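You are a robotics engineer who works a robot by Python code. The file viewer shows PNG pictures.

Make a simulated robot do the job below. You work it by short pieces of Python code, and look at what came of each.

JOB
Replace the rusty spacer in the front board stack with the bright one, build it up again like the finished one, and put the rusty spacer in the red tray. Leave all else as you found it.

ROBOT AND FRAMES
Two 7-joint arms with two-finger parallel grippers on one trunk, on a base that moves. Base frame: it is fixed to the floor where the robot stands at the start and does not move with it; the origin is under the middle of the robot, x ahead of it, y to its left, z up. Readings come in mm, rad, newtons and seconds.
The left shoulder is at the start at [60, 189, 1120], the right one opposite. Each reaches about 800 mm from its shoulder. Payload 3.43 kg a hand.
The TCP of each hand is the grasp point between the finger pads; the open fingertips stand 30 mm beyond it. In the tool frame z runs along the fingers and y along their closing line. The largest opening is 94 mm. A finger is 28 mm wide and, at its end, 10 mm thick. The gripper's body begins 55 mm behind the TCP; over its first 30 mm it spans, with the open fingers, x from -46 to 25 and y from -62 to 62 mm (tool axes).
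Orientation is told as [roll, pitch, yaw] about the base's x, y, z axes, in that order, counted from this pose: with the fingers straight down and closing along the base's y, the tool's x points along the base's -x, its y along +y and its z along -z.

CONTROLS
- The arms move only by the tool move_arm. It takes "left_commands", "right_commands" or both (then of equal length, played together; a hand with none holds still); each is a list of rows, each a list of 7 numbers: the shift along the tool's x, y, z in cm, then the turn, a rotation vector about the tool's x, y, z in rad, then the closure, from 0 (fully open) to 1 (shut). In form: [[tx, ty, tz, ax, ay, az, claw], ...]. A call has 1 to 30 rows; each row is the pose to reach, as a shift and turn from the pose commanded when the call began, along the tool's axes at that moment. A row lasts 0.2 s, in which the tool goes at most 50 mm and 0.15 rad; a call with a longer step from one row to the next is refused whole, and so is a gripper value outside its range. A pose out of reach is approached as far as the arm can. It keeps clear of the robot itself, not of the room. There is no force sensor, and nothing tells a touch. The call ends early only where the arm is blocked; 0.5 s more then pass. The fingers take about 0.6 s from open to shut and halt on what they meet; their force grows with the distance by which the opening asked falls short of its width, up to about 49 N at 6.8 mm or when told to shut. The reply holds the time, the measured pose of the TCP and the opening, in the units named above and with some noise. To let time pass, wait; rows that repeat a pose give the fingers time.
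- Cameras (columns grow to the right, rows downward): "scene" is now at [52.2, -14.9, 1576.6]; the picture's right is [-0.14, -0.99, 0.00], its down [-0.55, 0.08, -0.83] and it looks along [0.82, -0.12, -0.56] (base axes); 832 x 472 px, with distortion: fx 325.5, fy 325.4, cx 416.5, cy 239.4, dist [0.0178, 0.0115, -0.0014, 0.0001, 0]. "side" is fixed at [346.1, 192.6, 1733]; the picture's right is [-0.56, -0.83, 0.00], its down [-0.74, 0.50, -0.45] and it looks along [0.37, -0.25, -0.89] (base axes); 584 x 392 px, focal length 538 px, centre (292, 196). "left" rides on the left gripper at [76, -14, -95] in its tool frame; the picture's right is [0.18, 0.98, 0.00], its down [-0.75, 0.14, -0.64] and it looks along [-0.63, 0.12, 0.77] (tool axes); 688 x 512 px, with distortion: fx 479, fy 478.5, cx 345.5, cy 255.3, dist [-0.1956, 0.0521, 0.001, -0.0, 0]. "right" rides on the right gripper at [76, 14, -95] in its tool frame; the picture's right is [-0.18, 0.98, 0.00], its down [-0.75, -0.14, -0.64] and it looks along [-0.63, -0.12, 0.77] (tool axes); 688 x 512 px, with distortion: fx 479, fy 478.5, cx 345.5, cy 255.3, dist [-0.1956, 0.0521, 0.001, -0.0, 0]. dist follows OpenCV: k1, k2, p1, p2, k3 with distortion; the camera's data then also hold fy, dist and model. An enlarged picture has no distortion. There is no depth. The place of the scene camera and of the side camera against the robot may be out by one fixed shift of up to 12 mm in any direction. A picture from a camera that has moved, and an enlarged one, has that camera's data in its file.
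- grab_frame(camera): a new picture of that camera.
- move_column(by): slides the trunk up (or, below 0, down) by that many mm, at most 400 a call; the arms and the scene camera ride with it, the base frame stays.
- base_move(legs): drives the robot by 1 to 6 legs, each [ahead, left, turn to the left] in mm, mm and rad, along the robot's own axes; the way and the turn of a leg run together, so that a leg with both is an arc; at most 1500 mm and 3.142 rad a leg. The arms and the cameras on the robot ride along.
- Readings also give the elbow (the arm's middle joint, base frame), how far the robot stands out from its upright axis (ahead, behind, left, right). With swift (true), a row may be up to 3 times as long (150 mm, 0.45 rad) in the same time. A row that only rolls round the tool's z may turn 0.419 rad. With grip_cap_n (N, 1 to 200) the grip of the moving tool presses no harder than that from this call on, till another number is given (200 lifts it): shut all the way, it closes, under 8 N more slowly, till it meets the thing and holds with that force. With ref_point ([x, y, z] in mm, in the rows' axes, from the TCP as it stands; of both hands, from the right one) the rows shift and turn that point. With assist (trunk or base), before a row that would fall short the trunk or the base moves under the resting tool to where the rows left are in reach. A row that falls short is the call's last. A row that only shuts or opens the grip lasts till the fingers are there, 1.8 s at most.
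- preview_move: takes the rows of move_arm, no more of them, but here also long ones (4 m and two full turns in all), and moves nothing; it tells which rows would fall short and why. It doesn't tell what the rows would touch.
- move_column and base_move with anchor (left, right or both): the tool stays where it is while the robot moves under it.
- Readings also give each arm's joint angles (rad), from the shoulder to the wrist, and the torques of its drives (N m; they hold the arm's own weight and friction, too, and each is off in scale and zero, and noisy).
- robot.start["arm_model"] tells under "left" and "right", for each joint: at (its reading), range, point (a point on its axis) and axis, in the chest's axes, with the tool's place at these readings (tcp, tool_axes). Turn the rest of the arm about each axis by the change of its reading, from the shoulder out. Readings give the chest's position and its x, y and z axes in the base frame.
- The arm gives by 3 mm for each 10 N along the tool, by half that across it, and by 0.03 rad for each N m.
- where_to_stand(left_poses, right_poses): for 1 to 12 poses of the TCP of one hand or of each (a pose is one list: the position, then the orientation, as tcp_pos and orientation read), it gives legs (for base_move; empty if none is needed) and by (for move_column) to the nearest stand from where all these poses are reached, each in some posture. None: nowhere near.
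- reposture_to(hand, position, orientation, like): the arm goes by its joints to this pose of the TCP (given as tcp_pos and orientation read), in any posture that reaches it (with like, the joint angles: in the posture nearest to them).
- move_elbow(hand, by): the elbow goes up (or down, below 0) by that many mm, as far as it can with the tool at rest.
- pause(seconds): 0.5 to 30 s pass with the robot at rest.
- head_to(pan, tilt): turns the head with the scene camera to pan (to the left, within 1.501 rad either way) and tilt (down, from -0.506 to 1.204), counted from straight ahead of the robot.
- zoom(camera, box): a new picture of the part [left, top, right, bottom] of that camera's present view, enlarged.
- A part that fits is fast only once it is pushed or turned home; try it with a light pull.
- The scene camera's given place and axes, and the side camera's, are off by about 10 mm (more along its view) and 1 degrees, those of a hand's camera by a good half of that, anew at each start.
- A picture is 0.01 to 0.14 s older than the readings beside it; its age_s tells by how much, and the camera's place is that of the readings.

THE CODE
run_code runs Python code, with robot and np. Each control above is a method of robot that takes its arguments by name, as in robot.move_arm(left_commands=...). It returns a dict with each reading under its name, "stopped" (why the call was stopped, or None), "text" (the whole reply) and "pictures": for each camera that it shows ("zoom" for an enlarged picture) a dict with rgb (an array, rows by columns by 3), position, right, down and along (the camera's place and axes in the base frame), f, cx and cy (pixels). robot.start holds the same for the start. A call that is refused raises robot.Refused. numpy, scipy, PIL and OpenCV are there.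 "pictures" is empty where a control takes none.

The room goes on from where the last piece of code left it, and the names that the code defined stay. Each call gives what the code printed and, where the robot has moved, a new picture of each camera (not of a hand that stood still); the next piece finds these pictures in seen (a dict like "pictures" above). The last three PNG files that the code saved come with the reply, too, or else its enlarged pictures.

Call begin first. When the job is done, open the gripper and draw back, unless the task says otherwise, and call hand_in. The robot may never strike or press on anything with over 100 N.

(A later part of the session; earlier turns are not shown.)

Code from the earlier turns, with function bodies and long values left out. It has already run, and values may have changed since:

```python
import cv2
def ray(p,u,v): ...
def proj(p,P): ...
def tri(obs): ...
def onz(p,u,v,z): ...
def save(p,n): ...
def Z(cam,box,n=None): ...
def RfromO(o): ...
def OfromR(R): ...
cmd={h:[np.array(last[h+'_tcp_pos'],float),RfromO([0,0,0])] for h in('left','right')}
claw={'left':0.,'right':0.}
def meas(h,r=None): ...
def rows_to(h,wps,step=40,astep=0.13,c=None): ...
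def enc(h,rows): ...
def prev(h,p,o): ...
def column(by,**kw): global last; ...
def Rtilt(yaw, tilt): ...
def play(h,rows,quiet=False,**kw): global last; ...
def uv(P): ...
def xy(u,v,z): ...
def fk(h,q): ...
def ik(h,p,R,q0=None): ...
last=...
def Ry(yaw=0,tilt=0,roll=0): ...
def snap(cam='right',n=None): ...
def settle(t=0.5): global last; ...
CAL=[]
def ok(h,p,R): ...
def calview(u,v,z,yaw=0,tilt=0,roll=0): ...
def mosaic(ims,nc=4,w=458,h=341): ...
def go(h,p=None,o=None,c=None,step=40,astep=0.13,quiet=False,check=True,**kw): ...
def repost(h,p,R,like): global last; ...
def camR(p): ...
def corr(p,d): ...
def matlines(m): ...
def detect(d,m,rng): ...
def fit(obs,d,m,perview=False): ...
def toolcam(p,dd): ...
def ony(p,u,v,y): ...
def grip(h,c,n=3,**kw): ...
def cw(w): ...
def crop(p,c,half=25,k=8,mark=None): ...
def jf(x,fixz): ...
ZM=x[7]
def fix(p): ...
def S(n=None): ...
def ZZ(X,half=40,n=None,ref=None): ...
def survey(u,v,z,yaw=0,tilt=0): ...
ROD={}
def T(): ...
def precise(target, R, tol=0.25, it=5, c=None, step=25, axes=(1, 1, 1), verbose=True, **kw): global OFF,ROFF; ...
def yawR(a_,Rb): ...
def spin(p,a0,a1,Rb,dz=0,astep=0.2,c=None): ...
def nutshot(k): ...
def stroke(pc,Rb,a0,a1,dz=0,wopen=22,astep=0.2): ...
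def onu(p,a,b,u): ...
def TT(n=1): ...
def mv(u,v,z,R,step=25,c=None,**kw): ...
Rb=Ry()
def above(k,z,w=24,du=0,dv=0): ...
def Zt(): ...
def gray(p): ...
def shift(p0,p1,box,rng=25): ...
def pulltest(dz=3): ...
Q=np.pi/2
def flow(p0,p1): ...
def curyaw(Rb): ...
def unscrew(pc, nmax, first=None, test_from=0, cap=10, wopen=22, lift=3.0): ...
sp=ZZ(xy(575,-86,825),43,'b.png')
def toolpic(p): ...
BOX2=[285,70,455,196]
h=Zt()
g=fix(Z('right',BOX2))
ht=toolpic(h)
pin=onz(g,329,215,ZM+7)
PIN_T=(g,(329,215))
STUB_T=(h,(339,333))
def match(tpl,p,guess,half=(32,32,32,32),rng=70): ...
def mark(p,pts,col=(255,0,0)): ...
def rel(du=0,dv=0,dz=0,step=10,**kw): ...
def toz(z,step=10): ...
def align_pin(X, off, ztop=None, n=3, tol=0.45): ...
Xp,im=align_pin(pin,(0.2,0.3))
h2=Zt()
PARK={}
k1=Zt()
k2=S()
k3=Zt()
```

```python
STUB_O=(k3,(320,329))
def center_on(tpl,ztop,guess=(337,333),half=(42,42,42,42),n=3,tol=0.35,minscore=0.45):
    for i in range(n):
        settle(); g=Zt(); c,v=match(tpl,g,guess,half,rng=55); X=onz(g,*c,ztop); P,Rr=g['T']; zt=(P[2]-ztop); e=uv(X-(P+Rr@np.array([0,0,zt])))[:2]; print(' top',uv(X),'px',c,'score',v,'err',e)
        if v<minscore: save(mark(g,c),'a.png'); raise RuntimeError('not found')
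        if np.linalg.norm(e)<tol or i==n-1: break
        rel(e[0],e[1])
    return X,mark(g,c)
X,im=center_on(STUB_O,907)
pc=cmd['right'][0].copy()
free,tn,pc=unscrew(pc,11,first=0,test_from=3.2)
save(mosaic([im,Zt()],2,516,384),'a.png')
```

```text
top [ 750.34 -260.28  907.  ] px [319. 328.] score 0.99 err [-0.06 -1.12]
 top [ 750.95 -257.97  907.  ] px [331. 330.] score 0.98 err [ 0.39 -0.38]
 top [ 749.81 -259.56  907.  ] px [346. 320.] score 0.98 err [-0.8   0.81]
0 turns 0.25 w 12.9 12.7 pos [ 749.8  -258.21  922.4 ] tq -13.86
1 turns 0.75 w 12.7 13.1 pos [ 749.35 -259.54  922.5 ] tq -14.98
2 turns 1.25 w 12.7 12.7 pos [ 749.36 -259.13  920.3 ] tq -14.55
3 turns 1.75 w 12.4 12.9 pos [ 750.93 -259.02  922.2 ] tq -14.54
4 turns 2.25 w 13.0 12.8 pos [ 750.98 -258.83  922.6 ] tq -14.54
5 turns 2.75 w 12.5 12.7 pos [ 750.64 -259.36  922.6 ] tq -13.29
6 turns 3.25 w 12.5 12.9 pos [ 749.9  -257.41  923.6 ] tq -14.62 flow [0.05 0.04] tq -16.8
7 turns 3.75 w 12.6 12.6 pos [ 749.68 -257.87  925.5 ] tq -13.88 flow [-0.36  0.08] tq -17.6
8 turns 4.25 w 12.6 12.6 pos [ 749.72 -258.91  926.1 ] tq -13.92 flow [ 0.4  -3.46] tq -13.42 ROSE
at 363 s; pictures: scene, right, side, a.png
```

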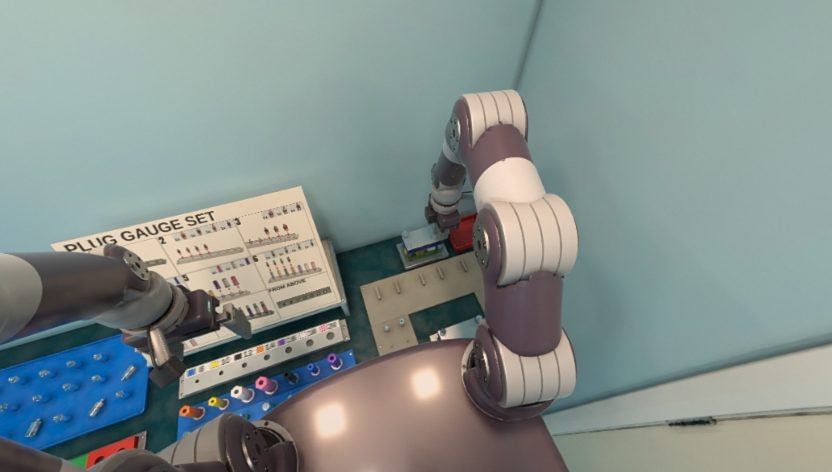

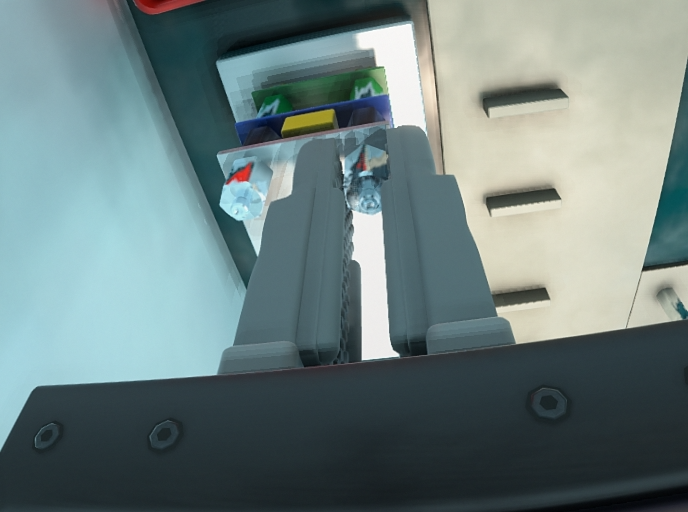

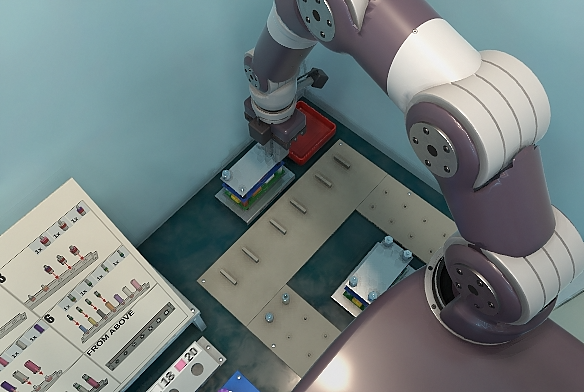

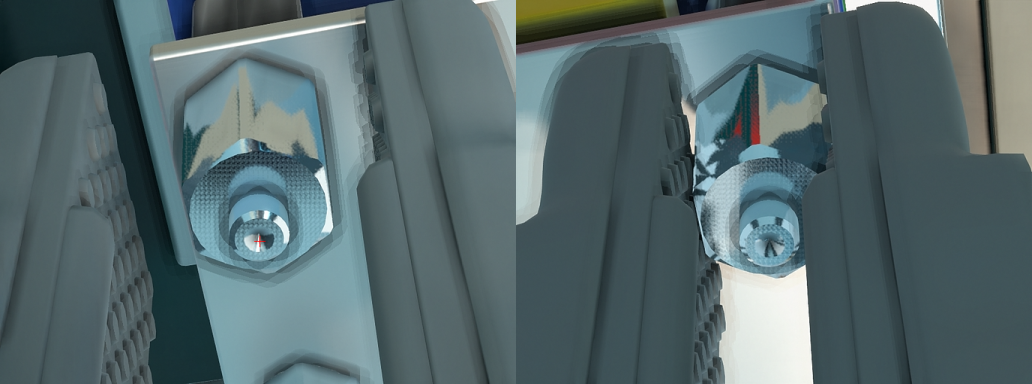

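```python
def liftoff(pc,z=965):
    go('right',pc+[0,0,10],quiet=True,step=3); t1=last['right_joint torques'][1]
    if t1<-16.5: print('torque',t1); raise RuntimeError('still held?')
    toz(z,step=12); spin(cmd['right'][0],curyaw(Rb),0,Rb,astep=0.3)
def travel(u,v,z=965):
    if abs(cmd['right'][0][2]-z)>1: toz(z,step=20)
    go('right',xy(u,v,z),Rb,quiet=True,step=35)
    q=last['right_joint angles']
    if abs(q[4])>0.8: print('wrist',q)
def held_off(tpl,zt,guess=None,half=(36,36,36,36)):
    h_=Zt(); c,v=match(tpl,h_,guess or tpl[1],half,rng=45); o=onz(toolpic(h_),*c,zt); print(' held px',c,'score',v,'off',o); return o[:2],h_,c
def park(name,u,v,tpl,zt,zrel,zbot):
    travel(u,v); toz(885+(zbot-34),step=20)
    print(' stands out',last['stands out'],last['right_joint angles'])
    o,h_,c=held_off(tpl,zt)
    if np.linalg.norm(o)>2.5: save(mark(h_,c),'a.png'); raise RuntimeError('odd offset')
    Xp,im=align_pin(xy(u,v,ZM+7),o)
    toz(zrel+10,step=10); settle(); toz(zrel,step=2); settle(); P=TT()[0]; print(' down',uv(P),last['right_joint torques'])
    h2=Zt(); c2,v2=match(tpl,h2,c,(36,36,36,36),rng=45); print(' after',c2,v2)
    if P[2]>zrel+3 or np.linalg.norm(c2-c)>14: save(mosaic([mark(h_,c),im,mark(h2,c2)],3,516,384),'a.png'); raise RuntimeError('not down?')
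    grip('right',cw(22)); k1=Zt(); PARK[name]=cmd['right'][0].copy()
    toz(900,step=15); k2=S()
    return [mark(h_,c),im,k1,k2]
liftoff(pc)
ims=park('nFR',530,-44,STUB_T,13,839.3,34)
save(mosaic(ims,4,400,298),'a.png')
```

```text
NO [530. -44. 965.] right hand would fall short: row 1 (row 1: the arm would meet the robot's body; short by 37.0 mm and 0.0 rad; the last pose is in reach with the trunk moved by -100.0 mm; with assist the robot looks for a place from which the rows are in reach)
Traceback (most recent call last):
  File "code61", line 26, in <module>
    ims=park('nFR',530,-44,STUB_T,13,839.3,34)
  File "code61", line 14, in park
    travel(u,v); toz(885+(zbot-34),step=20)
    ~~~~~~^^^^^
  File "code61", line 8, in travel
    go('right',xy(u,v,z),Rb,quiet=True,step=35)
    ~~^^^^^^^^^^^^^^^^^^^^^^^^^^^^^^^^^^^^^^^^^
  File "code25", line 6, in go
    if not ok(h,p,R): raise RuntimeError('not in reach')
                      ^^^^^^^^^^^^^^^^^^^^^^^^^^^^^^^^^^
RuntimeError: not in reach
at 367 s; pictures: scene, right, side
```

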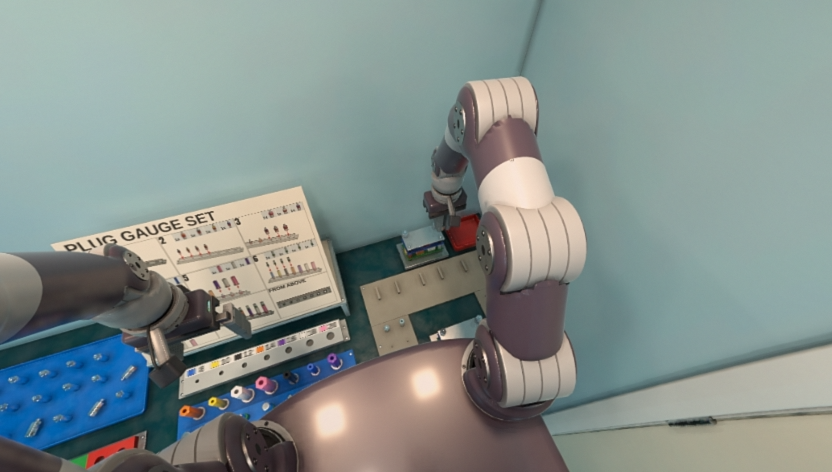

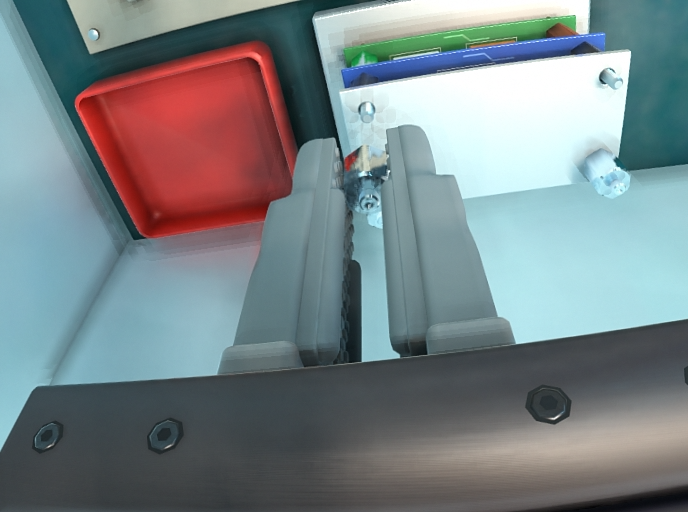

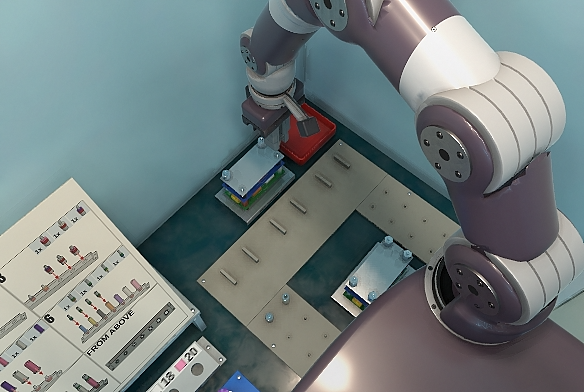

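```python
def prevpath(pts,R=None):
    R=Rb if R is None else R
    r=robot.preview_move(right_commands=enc('right',[(xy(*p_),R,claw['right']) for p_ in pts])); return r['text'][:170]
for u,v in [(530,-44),(530,-85),(485,-44),(485,-85),(572,-328),(528,-328),(572,-369),(528,-369),(483,-369)]:
    print(u,v,prevpath([(625,v,960),(625,v,895),(u,v,895),(u,v,838)]))
```

```text
530 -44 every row is in reach
530 -85 every row is in reach
485 -44 right hand would fall short: row 4 (row 4: the arm would meet the robot's body; short by 57.0 mm and 0.0 rad; the last pose is in reach with the trunk moved by 50.0 mm; w
485 -85 right hand would fall short: row 3, 4 (row 3: the arm would meet the robot's body; short by 3.0 mm and 0.0 rad; the last pose is in reach with the trunk moved by 50.0 mm;
572 -328 every row is in reach
528 -328 every row is in reach
572 -369 every row is in reach
528 -369 every row is in reach
483 -369 every row is in reach
at 367 s; pictures: scene, side
```

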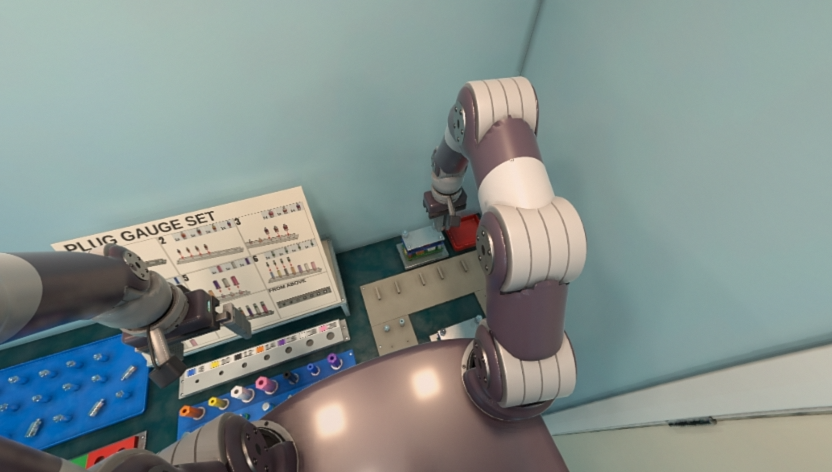

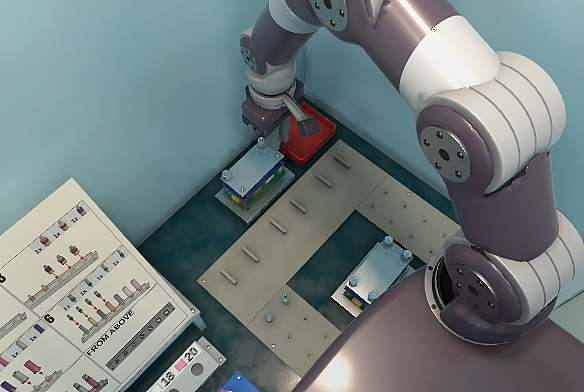

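```python
p=fix(CAL[8])
for a_,b_ in [((114,96),(130,140)),((183,79),(197,125)),((284,57),(294,106)),((367,40),(374,93)),((479,23),(481,76)),((562,14),(560,66))]:
    print(uv(onz(p,*a_,ZM+10)),uv(onz(p,*b_,ZM+10)))
def travel(u,v,z=965,zlow=897):
    u0,v0,z0=uv(cmd['right'][0])
    if u0<615: toz(zlow,step=20); go('right',xy(625,v0,zlow),Rb,quiet=True,step=30)
    if abs(cmd['right'][0][2]-z)>1: toz(z,step=25)
    go('right',xy(max(u,625),v,z),Rb,quiet=True,step=35)
    if u<615: toz(zlow,step=25); go('right',xy(u,v,zlow),Rb,quiet=True,step=30)
    q=last['right_joint angles']
    if abs(q[4])>0.8: print('wrist',q)
ims=park('nFR',530,-44,STUB_T,13,839.3,34)
save(mosaic(ims,4,400,298),'a.png')
```

```text
[ 662.06 -364.75  813.84] [ 697.96 -367.78  813.84]
[ 662.5  -308.76  813.84] [ 697.91 -311.05  813.84]
[ 662.76 -235.52  813.84] [ 698.08 -237.36  813.84]
[ 661.77 -179.62  813.84] [ 698.67 -180.91  813.84]
[ 661.63 -106.71  813.84] [ 697.69 -107.26  813.84]
[661.91 -51.74 813.84] [697.26 -52.13 813.84]
 stands out [325.0, 238.0, 299.0, 280.0] [-0.667, 0.51, 0.819, 1.977, 0.003, -0.166, 0.672]
 held px [338. 329.] score 0.97 off [ 0.59  0.23 13.  ]
 pin [529.43 -44.26 810.84] score 0.98 err [-0.24 -0.5 ]
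 pin [529.34 -44.3  810.84] score 0.97 err [-0.53 -0.17]
 pin [529.63 -44.53 810.84] score 0.97 err [0.33 0.8 ]
 down [529.39 -43.69 841.48] [-0.85, -9.65, -5.48, -1.41, 0.05, -0.22, 0.07]
 after [338. 328.] 0.58
at 381 s; pictures: scene, right, side, a.png
```

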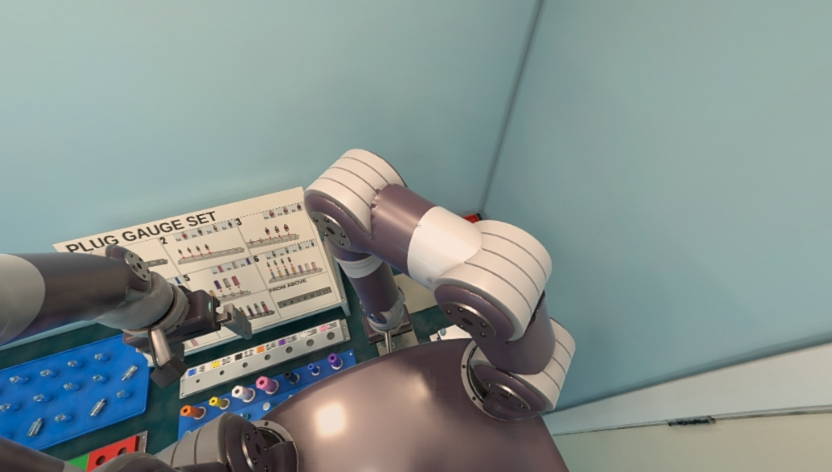

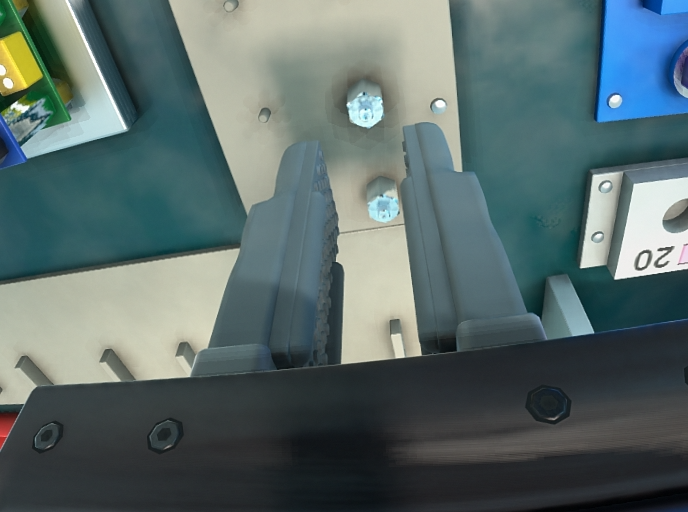

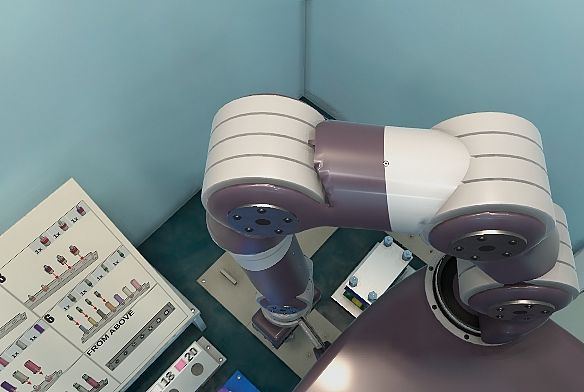

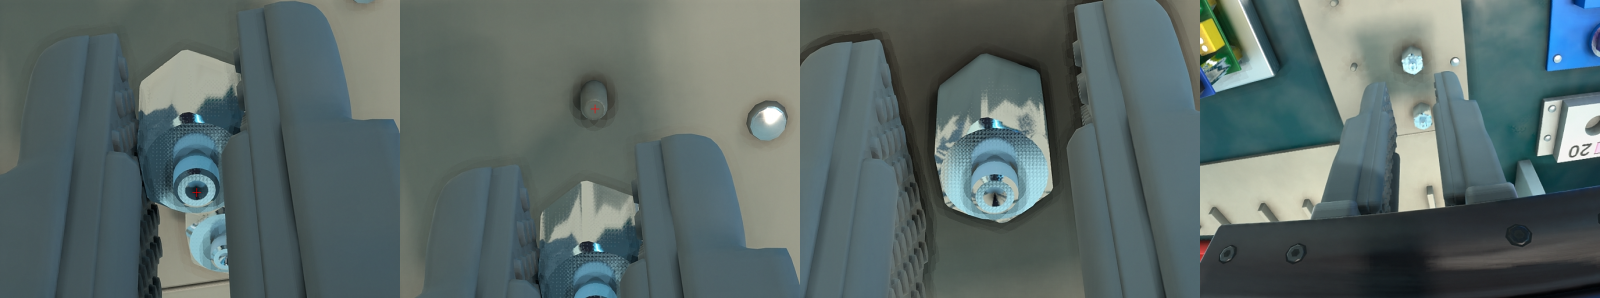

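```python
def over(k,z=965):
    u,v,_=uv(ROD[k]); travel(u,v,z)
def do_nut(k):
    over(k); above(k,921)
    X,im=center_on(STUB_O,907,n=2)
    pc=cmd['right'][0].copy()
    free,tn,pc=unscrew(pc,10,first=0,test_from=3.7)
    return free,pc,im
free,pc,im=do_nut('BL'); save(mosaic([im,Zt()],2,400,298),'a.png')
```

```text
at [ 788.51 -167.53  918.58] err [ 0.87 -1.08 -2.42] rot [-0.31  3.44 -3.2 ] w 23.8
 top [ 786.97 -166.16  907.  ] px [337. 334.] score 0.55 err [-1.88  0.33]
 top [ 788.96 -168.28  907.  ] px [345. 357.] score 0.56 err [1.93 0.3 ]
0 turns 0.25 w 12.7 12.7 pos [ 787.37 -168.03  920.1 ] tq -14.13
1 turns 0.75 w 12.5 12.5 pos [ 786.51 -166.57  918.5 ] tq -14.74
2 turns 1.25 w 12.7 12.7 pos [ 786.13 -165.23  920.4 ] tq -13.93
3 turns 1.75 w 12.8 12.8 pos [ 786.23 -165.26  919.5 ] tq -14.09
4 turns 2.25 w 12.9 12.9 pos [ 784.13 -163.38  920.1 ] tq -14.7
5 turns 2.75 w 12.8 12.8 pos [ 785.16 -164.98  922.  ] tq -15.04
6 turns 3.25 w 12.7 12.8 pos [ 784.56 -164.11  923.6 ] tq -14.59
7 turns 3.75 w 12.7 12.7 pos [ 785.06 -165.37  922.  ] tq -15.32 flow [-0.65  1.35] tq -17.83
8 turns 4.25 w 12.9 12.9 pos [ 785.84 -165.57  924.4 ] tq -14.34 flow [-1.57 -2.69] tq -14.97 ROSE
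at 451 s; pictures: scene, right, side, a.png
```

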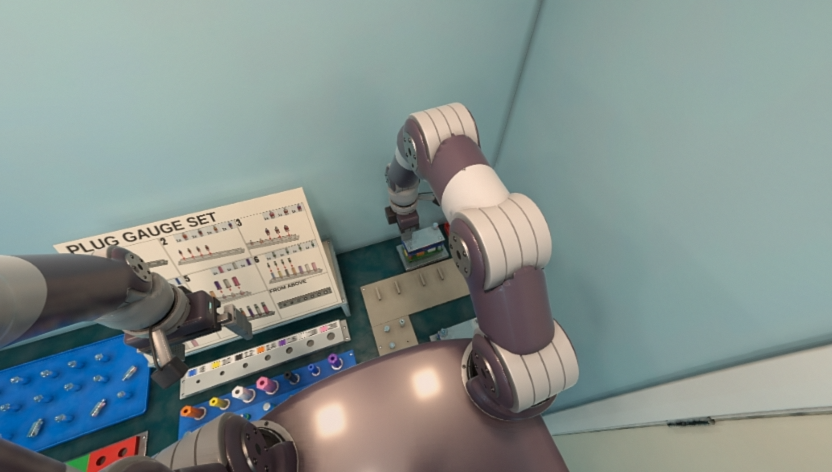

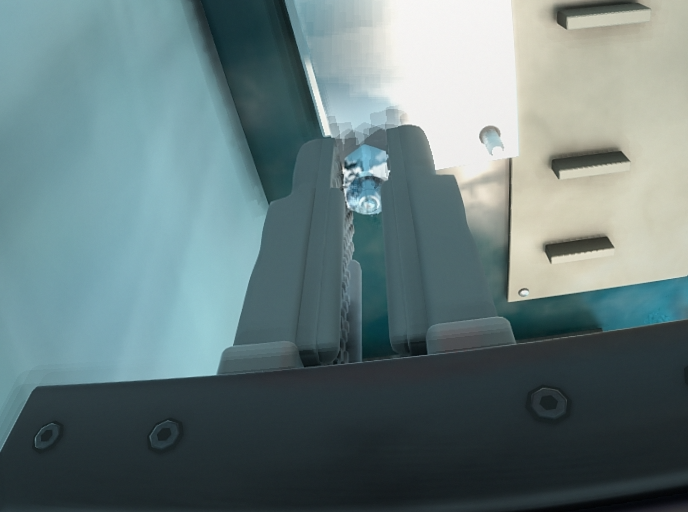

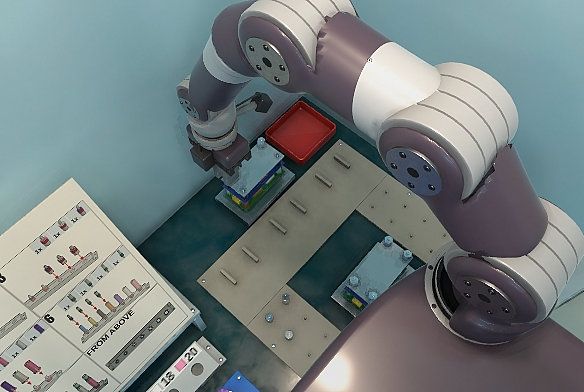

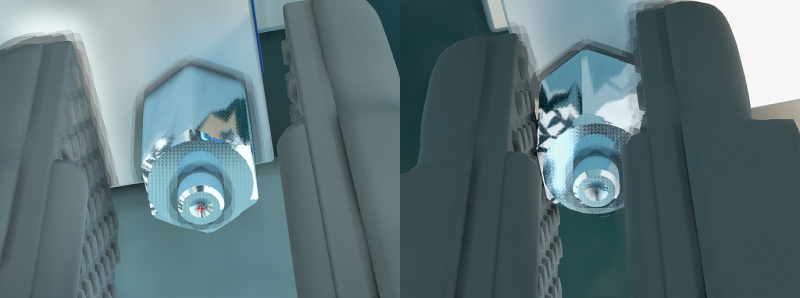

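```python
liftoff(pc)
ims=park('nBL',529.5,-85,STUB_T,13,840.3,34)
save(mosaic(ims,4,400,298),'a.png')
over('BR'); above('BR',921)
prev_=None
for i in range(6):
    g=Zt(); c,v=match(STUB_O,g,(337,333),(42,42,42,42),55); print(last['t'],c,v,uv(g['T'][0]),uv(meas('right')[0]),last['chest position']); settle()
```

```text
stands out [331.0, 238.0, 299.0, 277.0] [-0.506, 0.407, 0.998, 1.934, -0.014, -0.201, 0.524]
 held px [338. 331.] score 0.96 off [ 0.43  0.2  13.  ]
 pin [530.76 -84.73 810.84] score 0.95 err [-0.47 -1.3 ]
 pin [529.03 -86.3  810.84] score 0.95 err [-0.1   0.05]
 down [528.32 -86.35 840.56] [-0.65, -8.44, -4.89, -0.79, 0.15, 0.02, 0.08]
 after [339. 329.] 0.57
at [ 787.81 -258.43  918.27] err [ 0.17 -0.64 -2.73] rot [ 4.29 -3.96  5.38] w 24.0
472.9 [354. 349.] 0.87 [ 787.95 -258.5   918.74] [ 787.66 -258.36  917.8 ] [280.1, 73.9, 1223.0]
473.4 [353. 347.] 0.87 [ 788.   -258.5   918.77] [ 787.76 -258.38  917.9 ] [280.1, 73.9, 1223.0]
473.9 [353. 347.] 0.87 [ 788.   -258.5   918.89] [ 787.76 -258.38  917.9 ] [280.1, 73.9, 1223.0]
474.4 [353. 347.] 0.87 [ 788.   -258.5   918.89] [ 787.76 -258.38  917.9 ] [280.1, 73.9, 1223.0]
474.9 [353. 347.] 0.87 [ 788.   -258.5   918.89] [ 787.76 -258.38  917.9 ] [280.1, 73.9, 1223.0]
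475.4 [353. 347.] 0.87 [ 788.   -258.5   918.89] [ 787.76 -258.38  917.9 ] [280.1, 73.9, 1223.0]
at 476 s; pictures: scene, right, side, a.png
```

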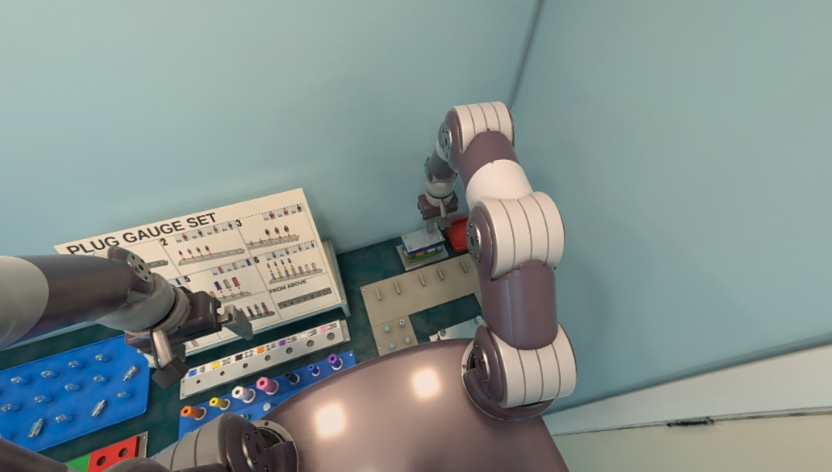

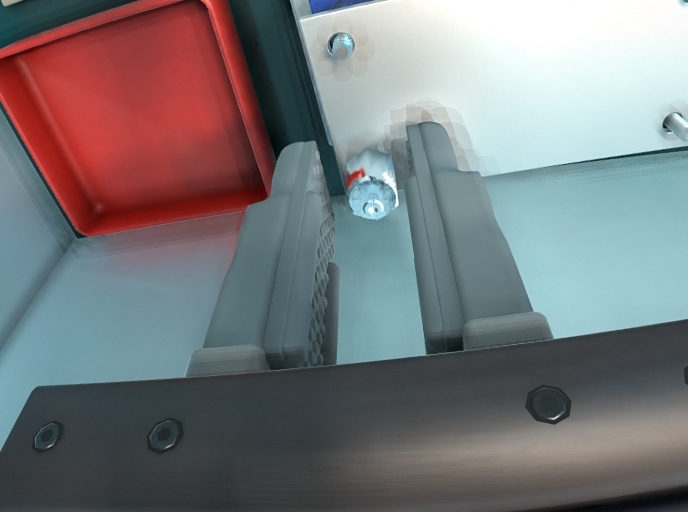

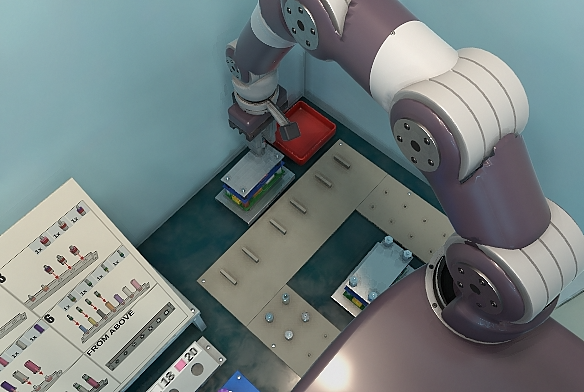

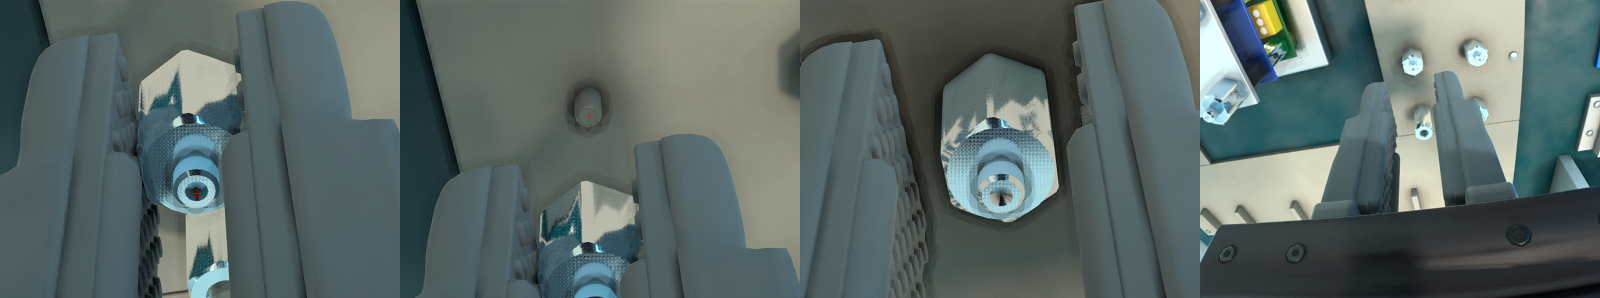

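```python
def fixz(z,tol=1.0,n=2):
    for i in range(n):
        P=TT()[0]; e=P[2]-z
        if abs(e)<=tol: break
        cmd['right'][0][2]=cmd['right'][0][2]+0.8*(P[2]-cmd['right'][0][2]); toz(z)
    return P
print(uv(fixz(921)))
X,im=center_on(STUB_O,907,n=4,tol=0.6)
pc=cmd['right'][0].copy()
free,tn,pc=unscrew(pc,10,first=0,test_from=3.7)
save(mosaic([im,Zt()],2,400,298),'a.png')
```

```text
[ 787.62 -257.58  920.65]
 top [ 787.65 -257.37  907.  ] px [349. 331.] score 0.87 err [-0.07  0.89]
 top [ 787.66 -257.37  907.  ] px [349. 331.] score 0.87 err [-0.06  0.89]
 top [ 787.8  -258.23  907.  ] px [331. 321.] score 0.88 err [-0.39 -0.26]
0 turns 0.25 w 13.0 14.6 pos [ 788.52 -256.62  921.1 ] tq -14.71
1 turns 0.75 w 14.5 14.4 pos [ 788.11 -256.2   922.7 ] tq -14.21
2 turns 1.25 w 13.8 13.5 pos [ 789.   -257.15  922.8 ] tq -14.32
3 turns 1.75 w 13.4 13.3 pos [ 787.62 -257.31  923.8 ] tq -14.22
4 turns 2.25 w 13.3 13.4 pos [ 787.57 -256.68  924.  ] tq -14.13
5 turns 2.75 w 13.3 12.7 pos [ 787.91 -256.98  923.8 ] tq -14.26
6 turns 3.25 w 12.6 12.6 pos [ 788.21 -259.01  923.5 ] tq -14.37
7 turns 3.75 w 12.9 12.9 pos [ 787.2  -258.55  925.5 ] tq -14.01 flow [-0.53  2.36] tq -16.53 ROSE
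at 534 s; pictures: scene, right, side, a.png
```

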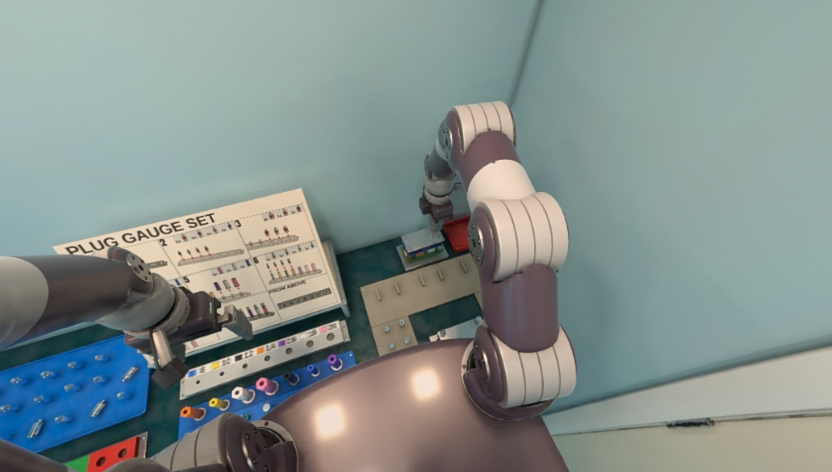

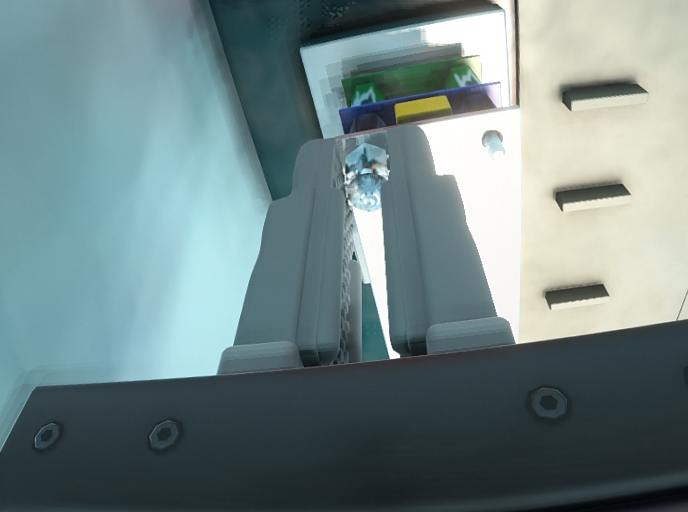

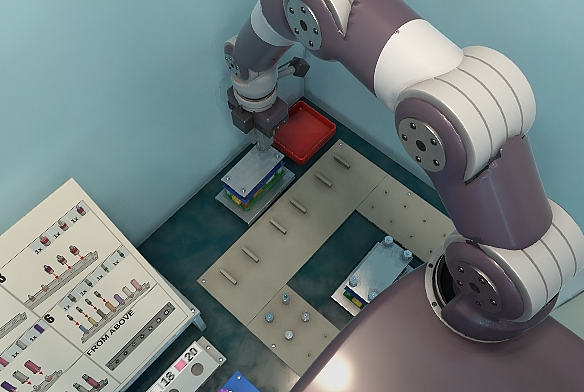

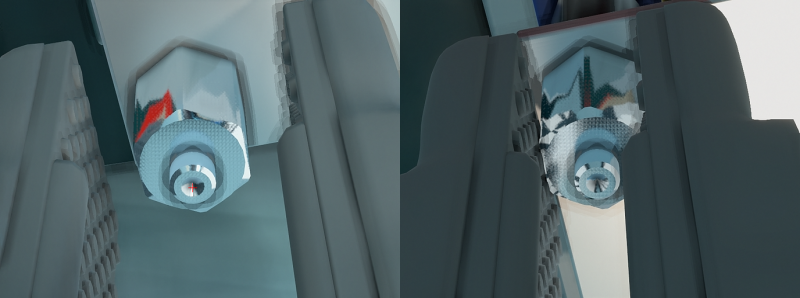

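```python
go('right',pc,quiet=True); grip('right',cw(22),n=2)
def unscrew(pc,nmax,first=None,test_from=0,cap=10,wopen=22,lift=3.0):
    turns=0
    for i in range(nmax):
        a0=first if (i==0 and first is not None) else -Q
        if abs(curyaw(Rb)-a0)>1e-3: spin(pc,curyaw(Rb),a0,Rb,astep=0.4)
        w0=grip('right',1,n=1,grip_cap_n=cap)['right_gripper_width']
        dz=(Q-a0)/(2*np.pi)
        r=spin(pc,a0,Q,Rb,dz=dz,astep=0.25); pc=pc+[0,0,dz]; turns+=dz; w1=r['right_gripper_width']; t0=r["right_joint torques"][1]; msg=f'{i} turns {turns:.2f} w {w0} {w1} pos {uv(meas("right")[0])} tq {t0}'
        if turns>=test_from:
            f0=S(); go('right',pc+[0,0,lift],quiet=True); f1=S(); fl=flow(f0,f1); t1=last["right_joint torques"][1]; msg+=f' flow {fl} tq {t1}'
            if fl[1]<-1.5 and t1>t0-1.8: print(msg,'ROSE'); return True,turns,pc
            go('right',pc,quiet=True)
        print(msg); grip('right',cw(wopen),n=2)
    return False,turns,pc
free,tn,pc=unscrew(pc,3)
```

```text
0 turns 0.50 w 12.7 12.7 pos [ 787.22 -258.45  925.1 ] tq -13.88 flow [-0.39  0.9 ] tq -16.98
1 turns 1.00 w 12.6 12.6 pos [ 788.05 -257.63  926.  ] tq -13.36 flow [-0.2   0.05] tq -17.02
2 turns 1.50 w 12.5 12.5 pos [ 788.75 -258.95  926.8 ] tq -14.08 flow [0.12 1.82] tq -15.65
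at 559 s; pictures: scene, right, side
```

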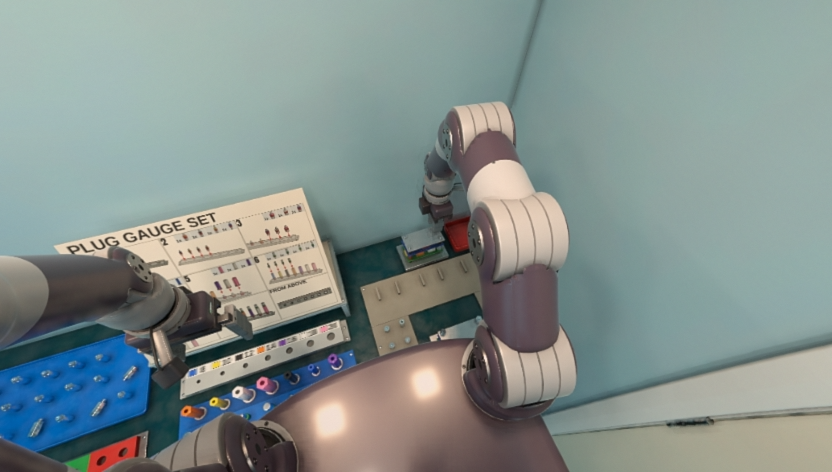

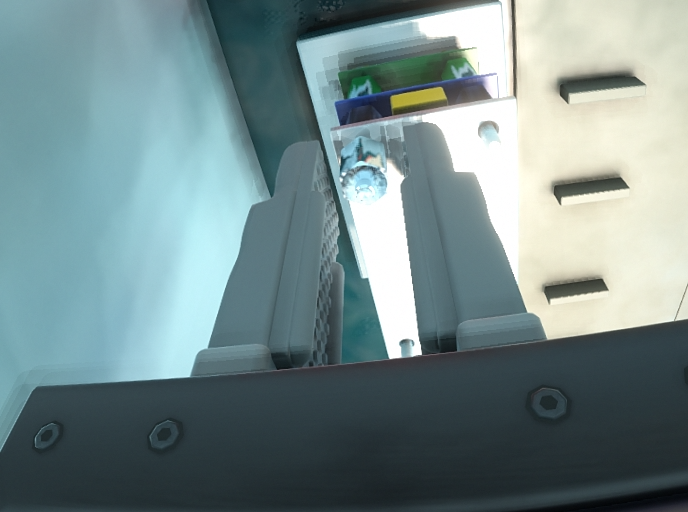

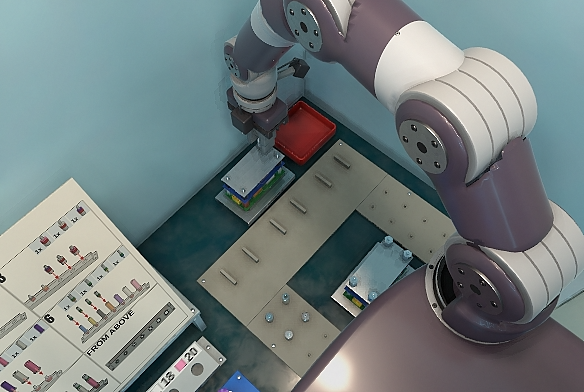

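```python
spin(pc,Q,0,Rb,astep=0.4); settle(); g=Zt(); print(uv(g['T'][0]),uv(meas('right')[0]),uv(cmd['right'][0]))
c,v=match(STUB_O,g,(337,300),(42,42,42,42),70); print(c,v)
o,dd=ray(g,*c); o=uv(o);dd=uv(dd); t=(787.7-o[0])/dd[0]; print(o+t*dd)
save(mark(g,c),'a.png')
```

```text
[ 786.4  -256.07  926.72] [ 786.99 -256.94  926.1 ] [ 787.5  -256.    926.25]
[322. 315.] 0.81
[ 787.7  -257.19  908.77]
at 561 s; pictures: scene, right, side, a.png
```

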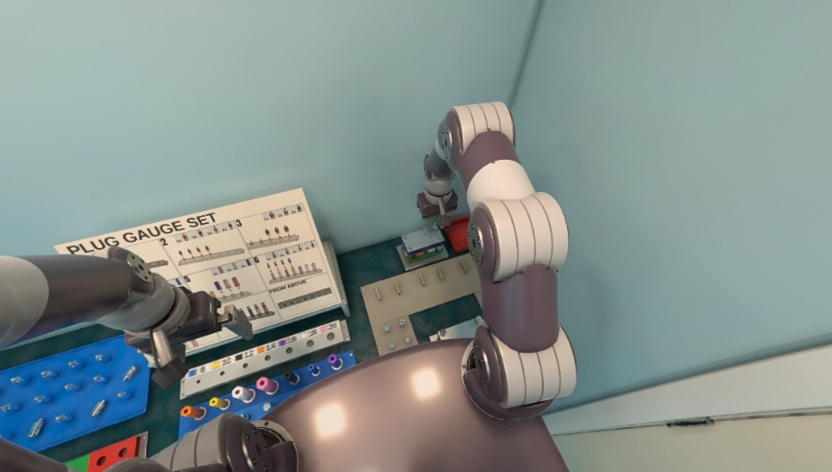

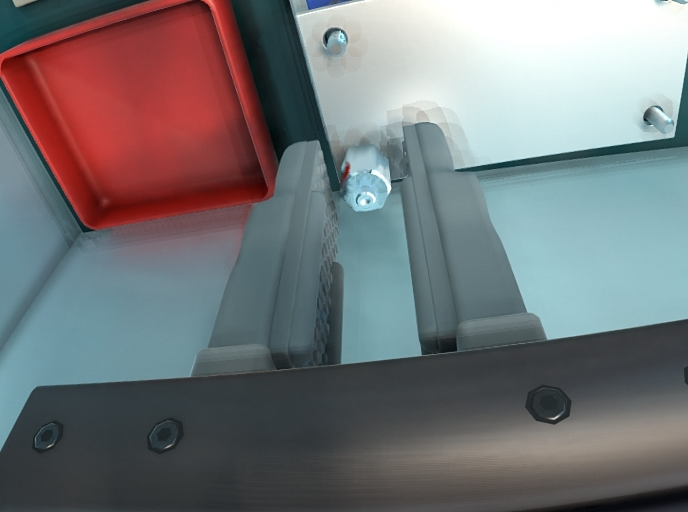

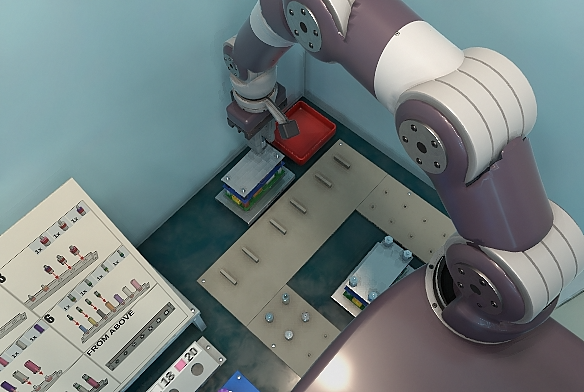

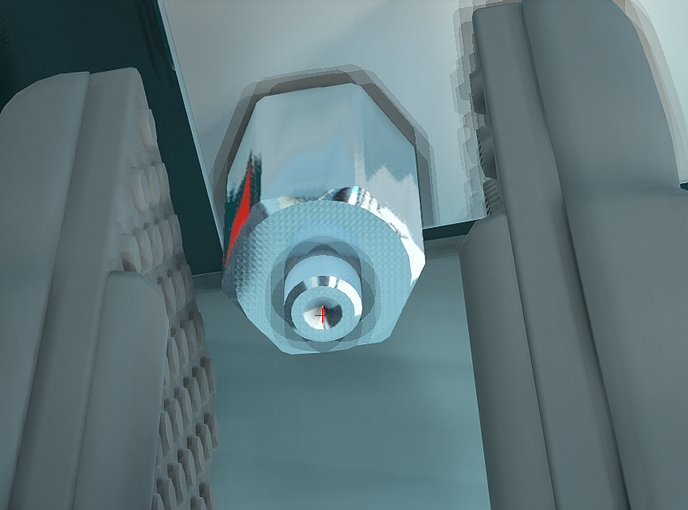

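```python
rel(0,-1,-2.5); pc=cmd['right'][0].copy()
free,tn,pc=unscrew(pc,7,test_from=0.9,cap=15)
```

```text
0 turns 0.50 w 12.8 12.8 pos [ 786.82 -256.39  925.7 ] tq -14.37
1 turns 1.00 w 12.7 12.7 pos [ 787.56 -258.74  925.6 ] tq -13.82 flow [-0.27  1.9 ] tq -16.02
2 turns 1.50 w 12.8 12.8 pos [ 787.49 -257.8   924.3 ] tq -15.25 flow [-0.35 -0.37] tq -15.59
3 turns 2.00 w 12.6 12.5 pos [ 786.96 -257.87  926.7 ] tq -14.59 flow [-2.55 -2.87] tq -14.49 ROSE
at 591 s; pictures: scene, right, side
```

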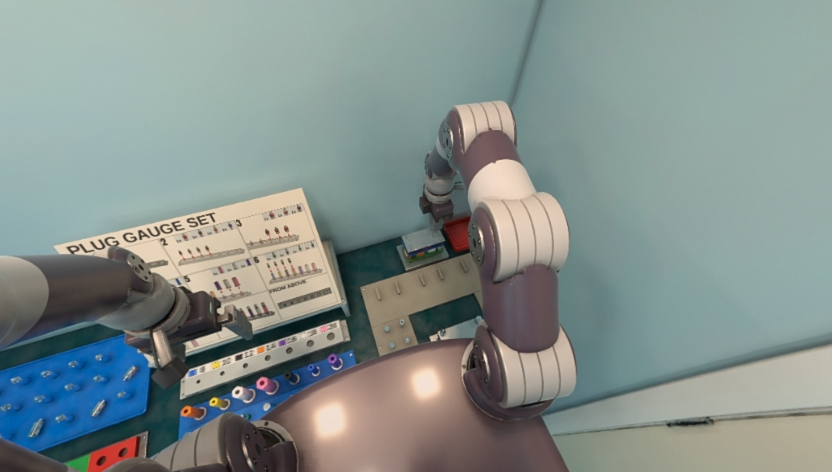

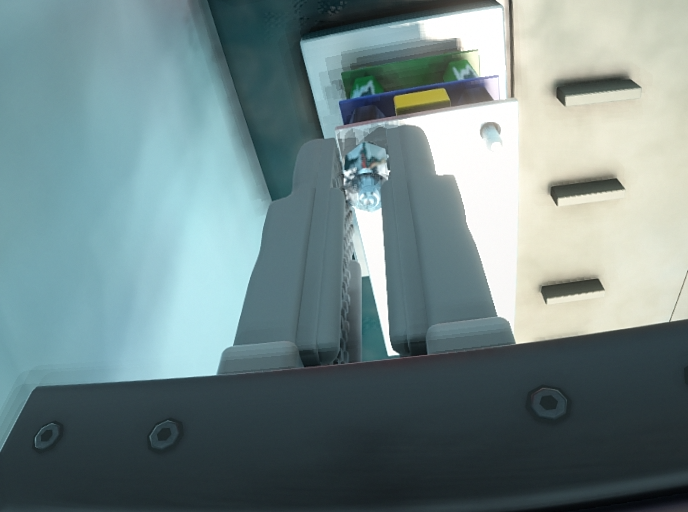

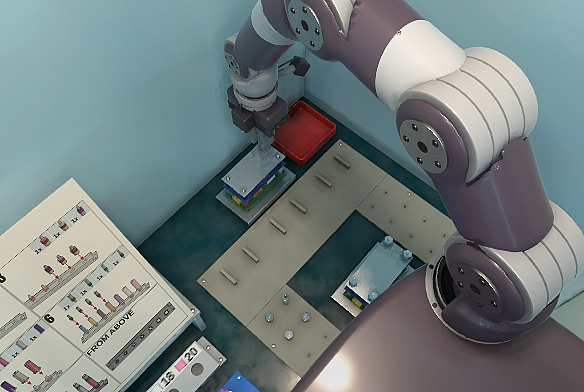

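```python
def setdown(name,u,v,zrel,wopen=22,zup=900):
    travel(u,v); toz(zrel+12,step=20); fixz(zrel+12,tol=0.7); a=Zt(); toz(zrel,step=2); settle(); P=TT()[0]; print(' down',uv(P),last['right_joint torques'])
    b=Zt(); grip('right',cw(wopen)); k1=Zt(); PARK[name]=cmd['right'][0].copy(); toz(zup,step=15)
    return [a,b,k1]
liftoff(pc)
ims=setdown('nBR',614,-142,841.0)
go('right',xy(640,-170,975),Rb,quiet=True,c=cw(80))
SV=[]; go('right',xy(727,-212,965),Rb,quiet=True); settle(); ref=S()
tips={k:ZZ(ROD[k]*[1,1,0]+[0,0,895],43,ref=ref) for k in ROD}
save(mosaic(ims,3,400,298),'a.png'); save(mosaic(list(tips.values()),2,688,512),'b.png')
```

```text
down [ 613.53 -142.03  843.19] [-0.87, -9.83, -5.91, -1.49, 0.1, 0.01, 0.04]
at 606 s; pictures: scene, right, side, a.png, b.png
```

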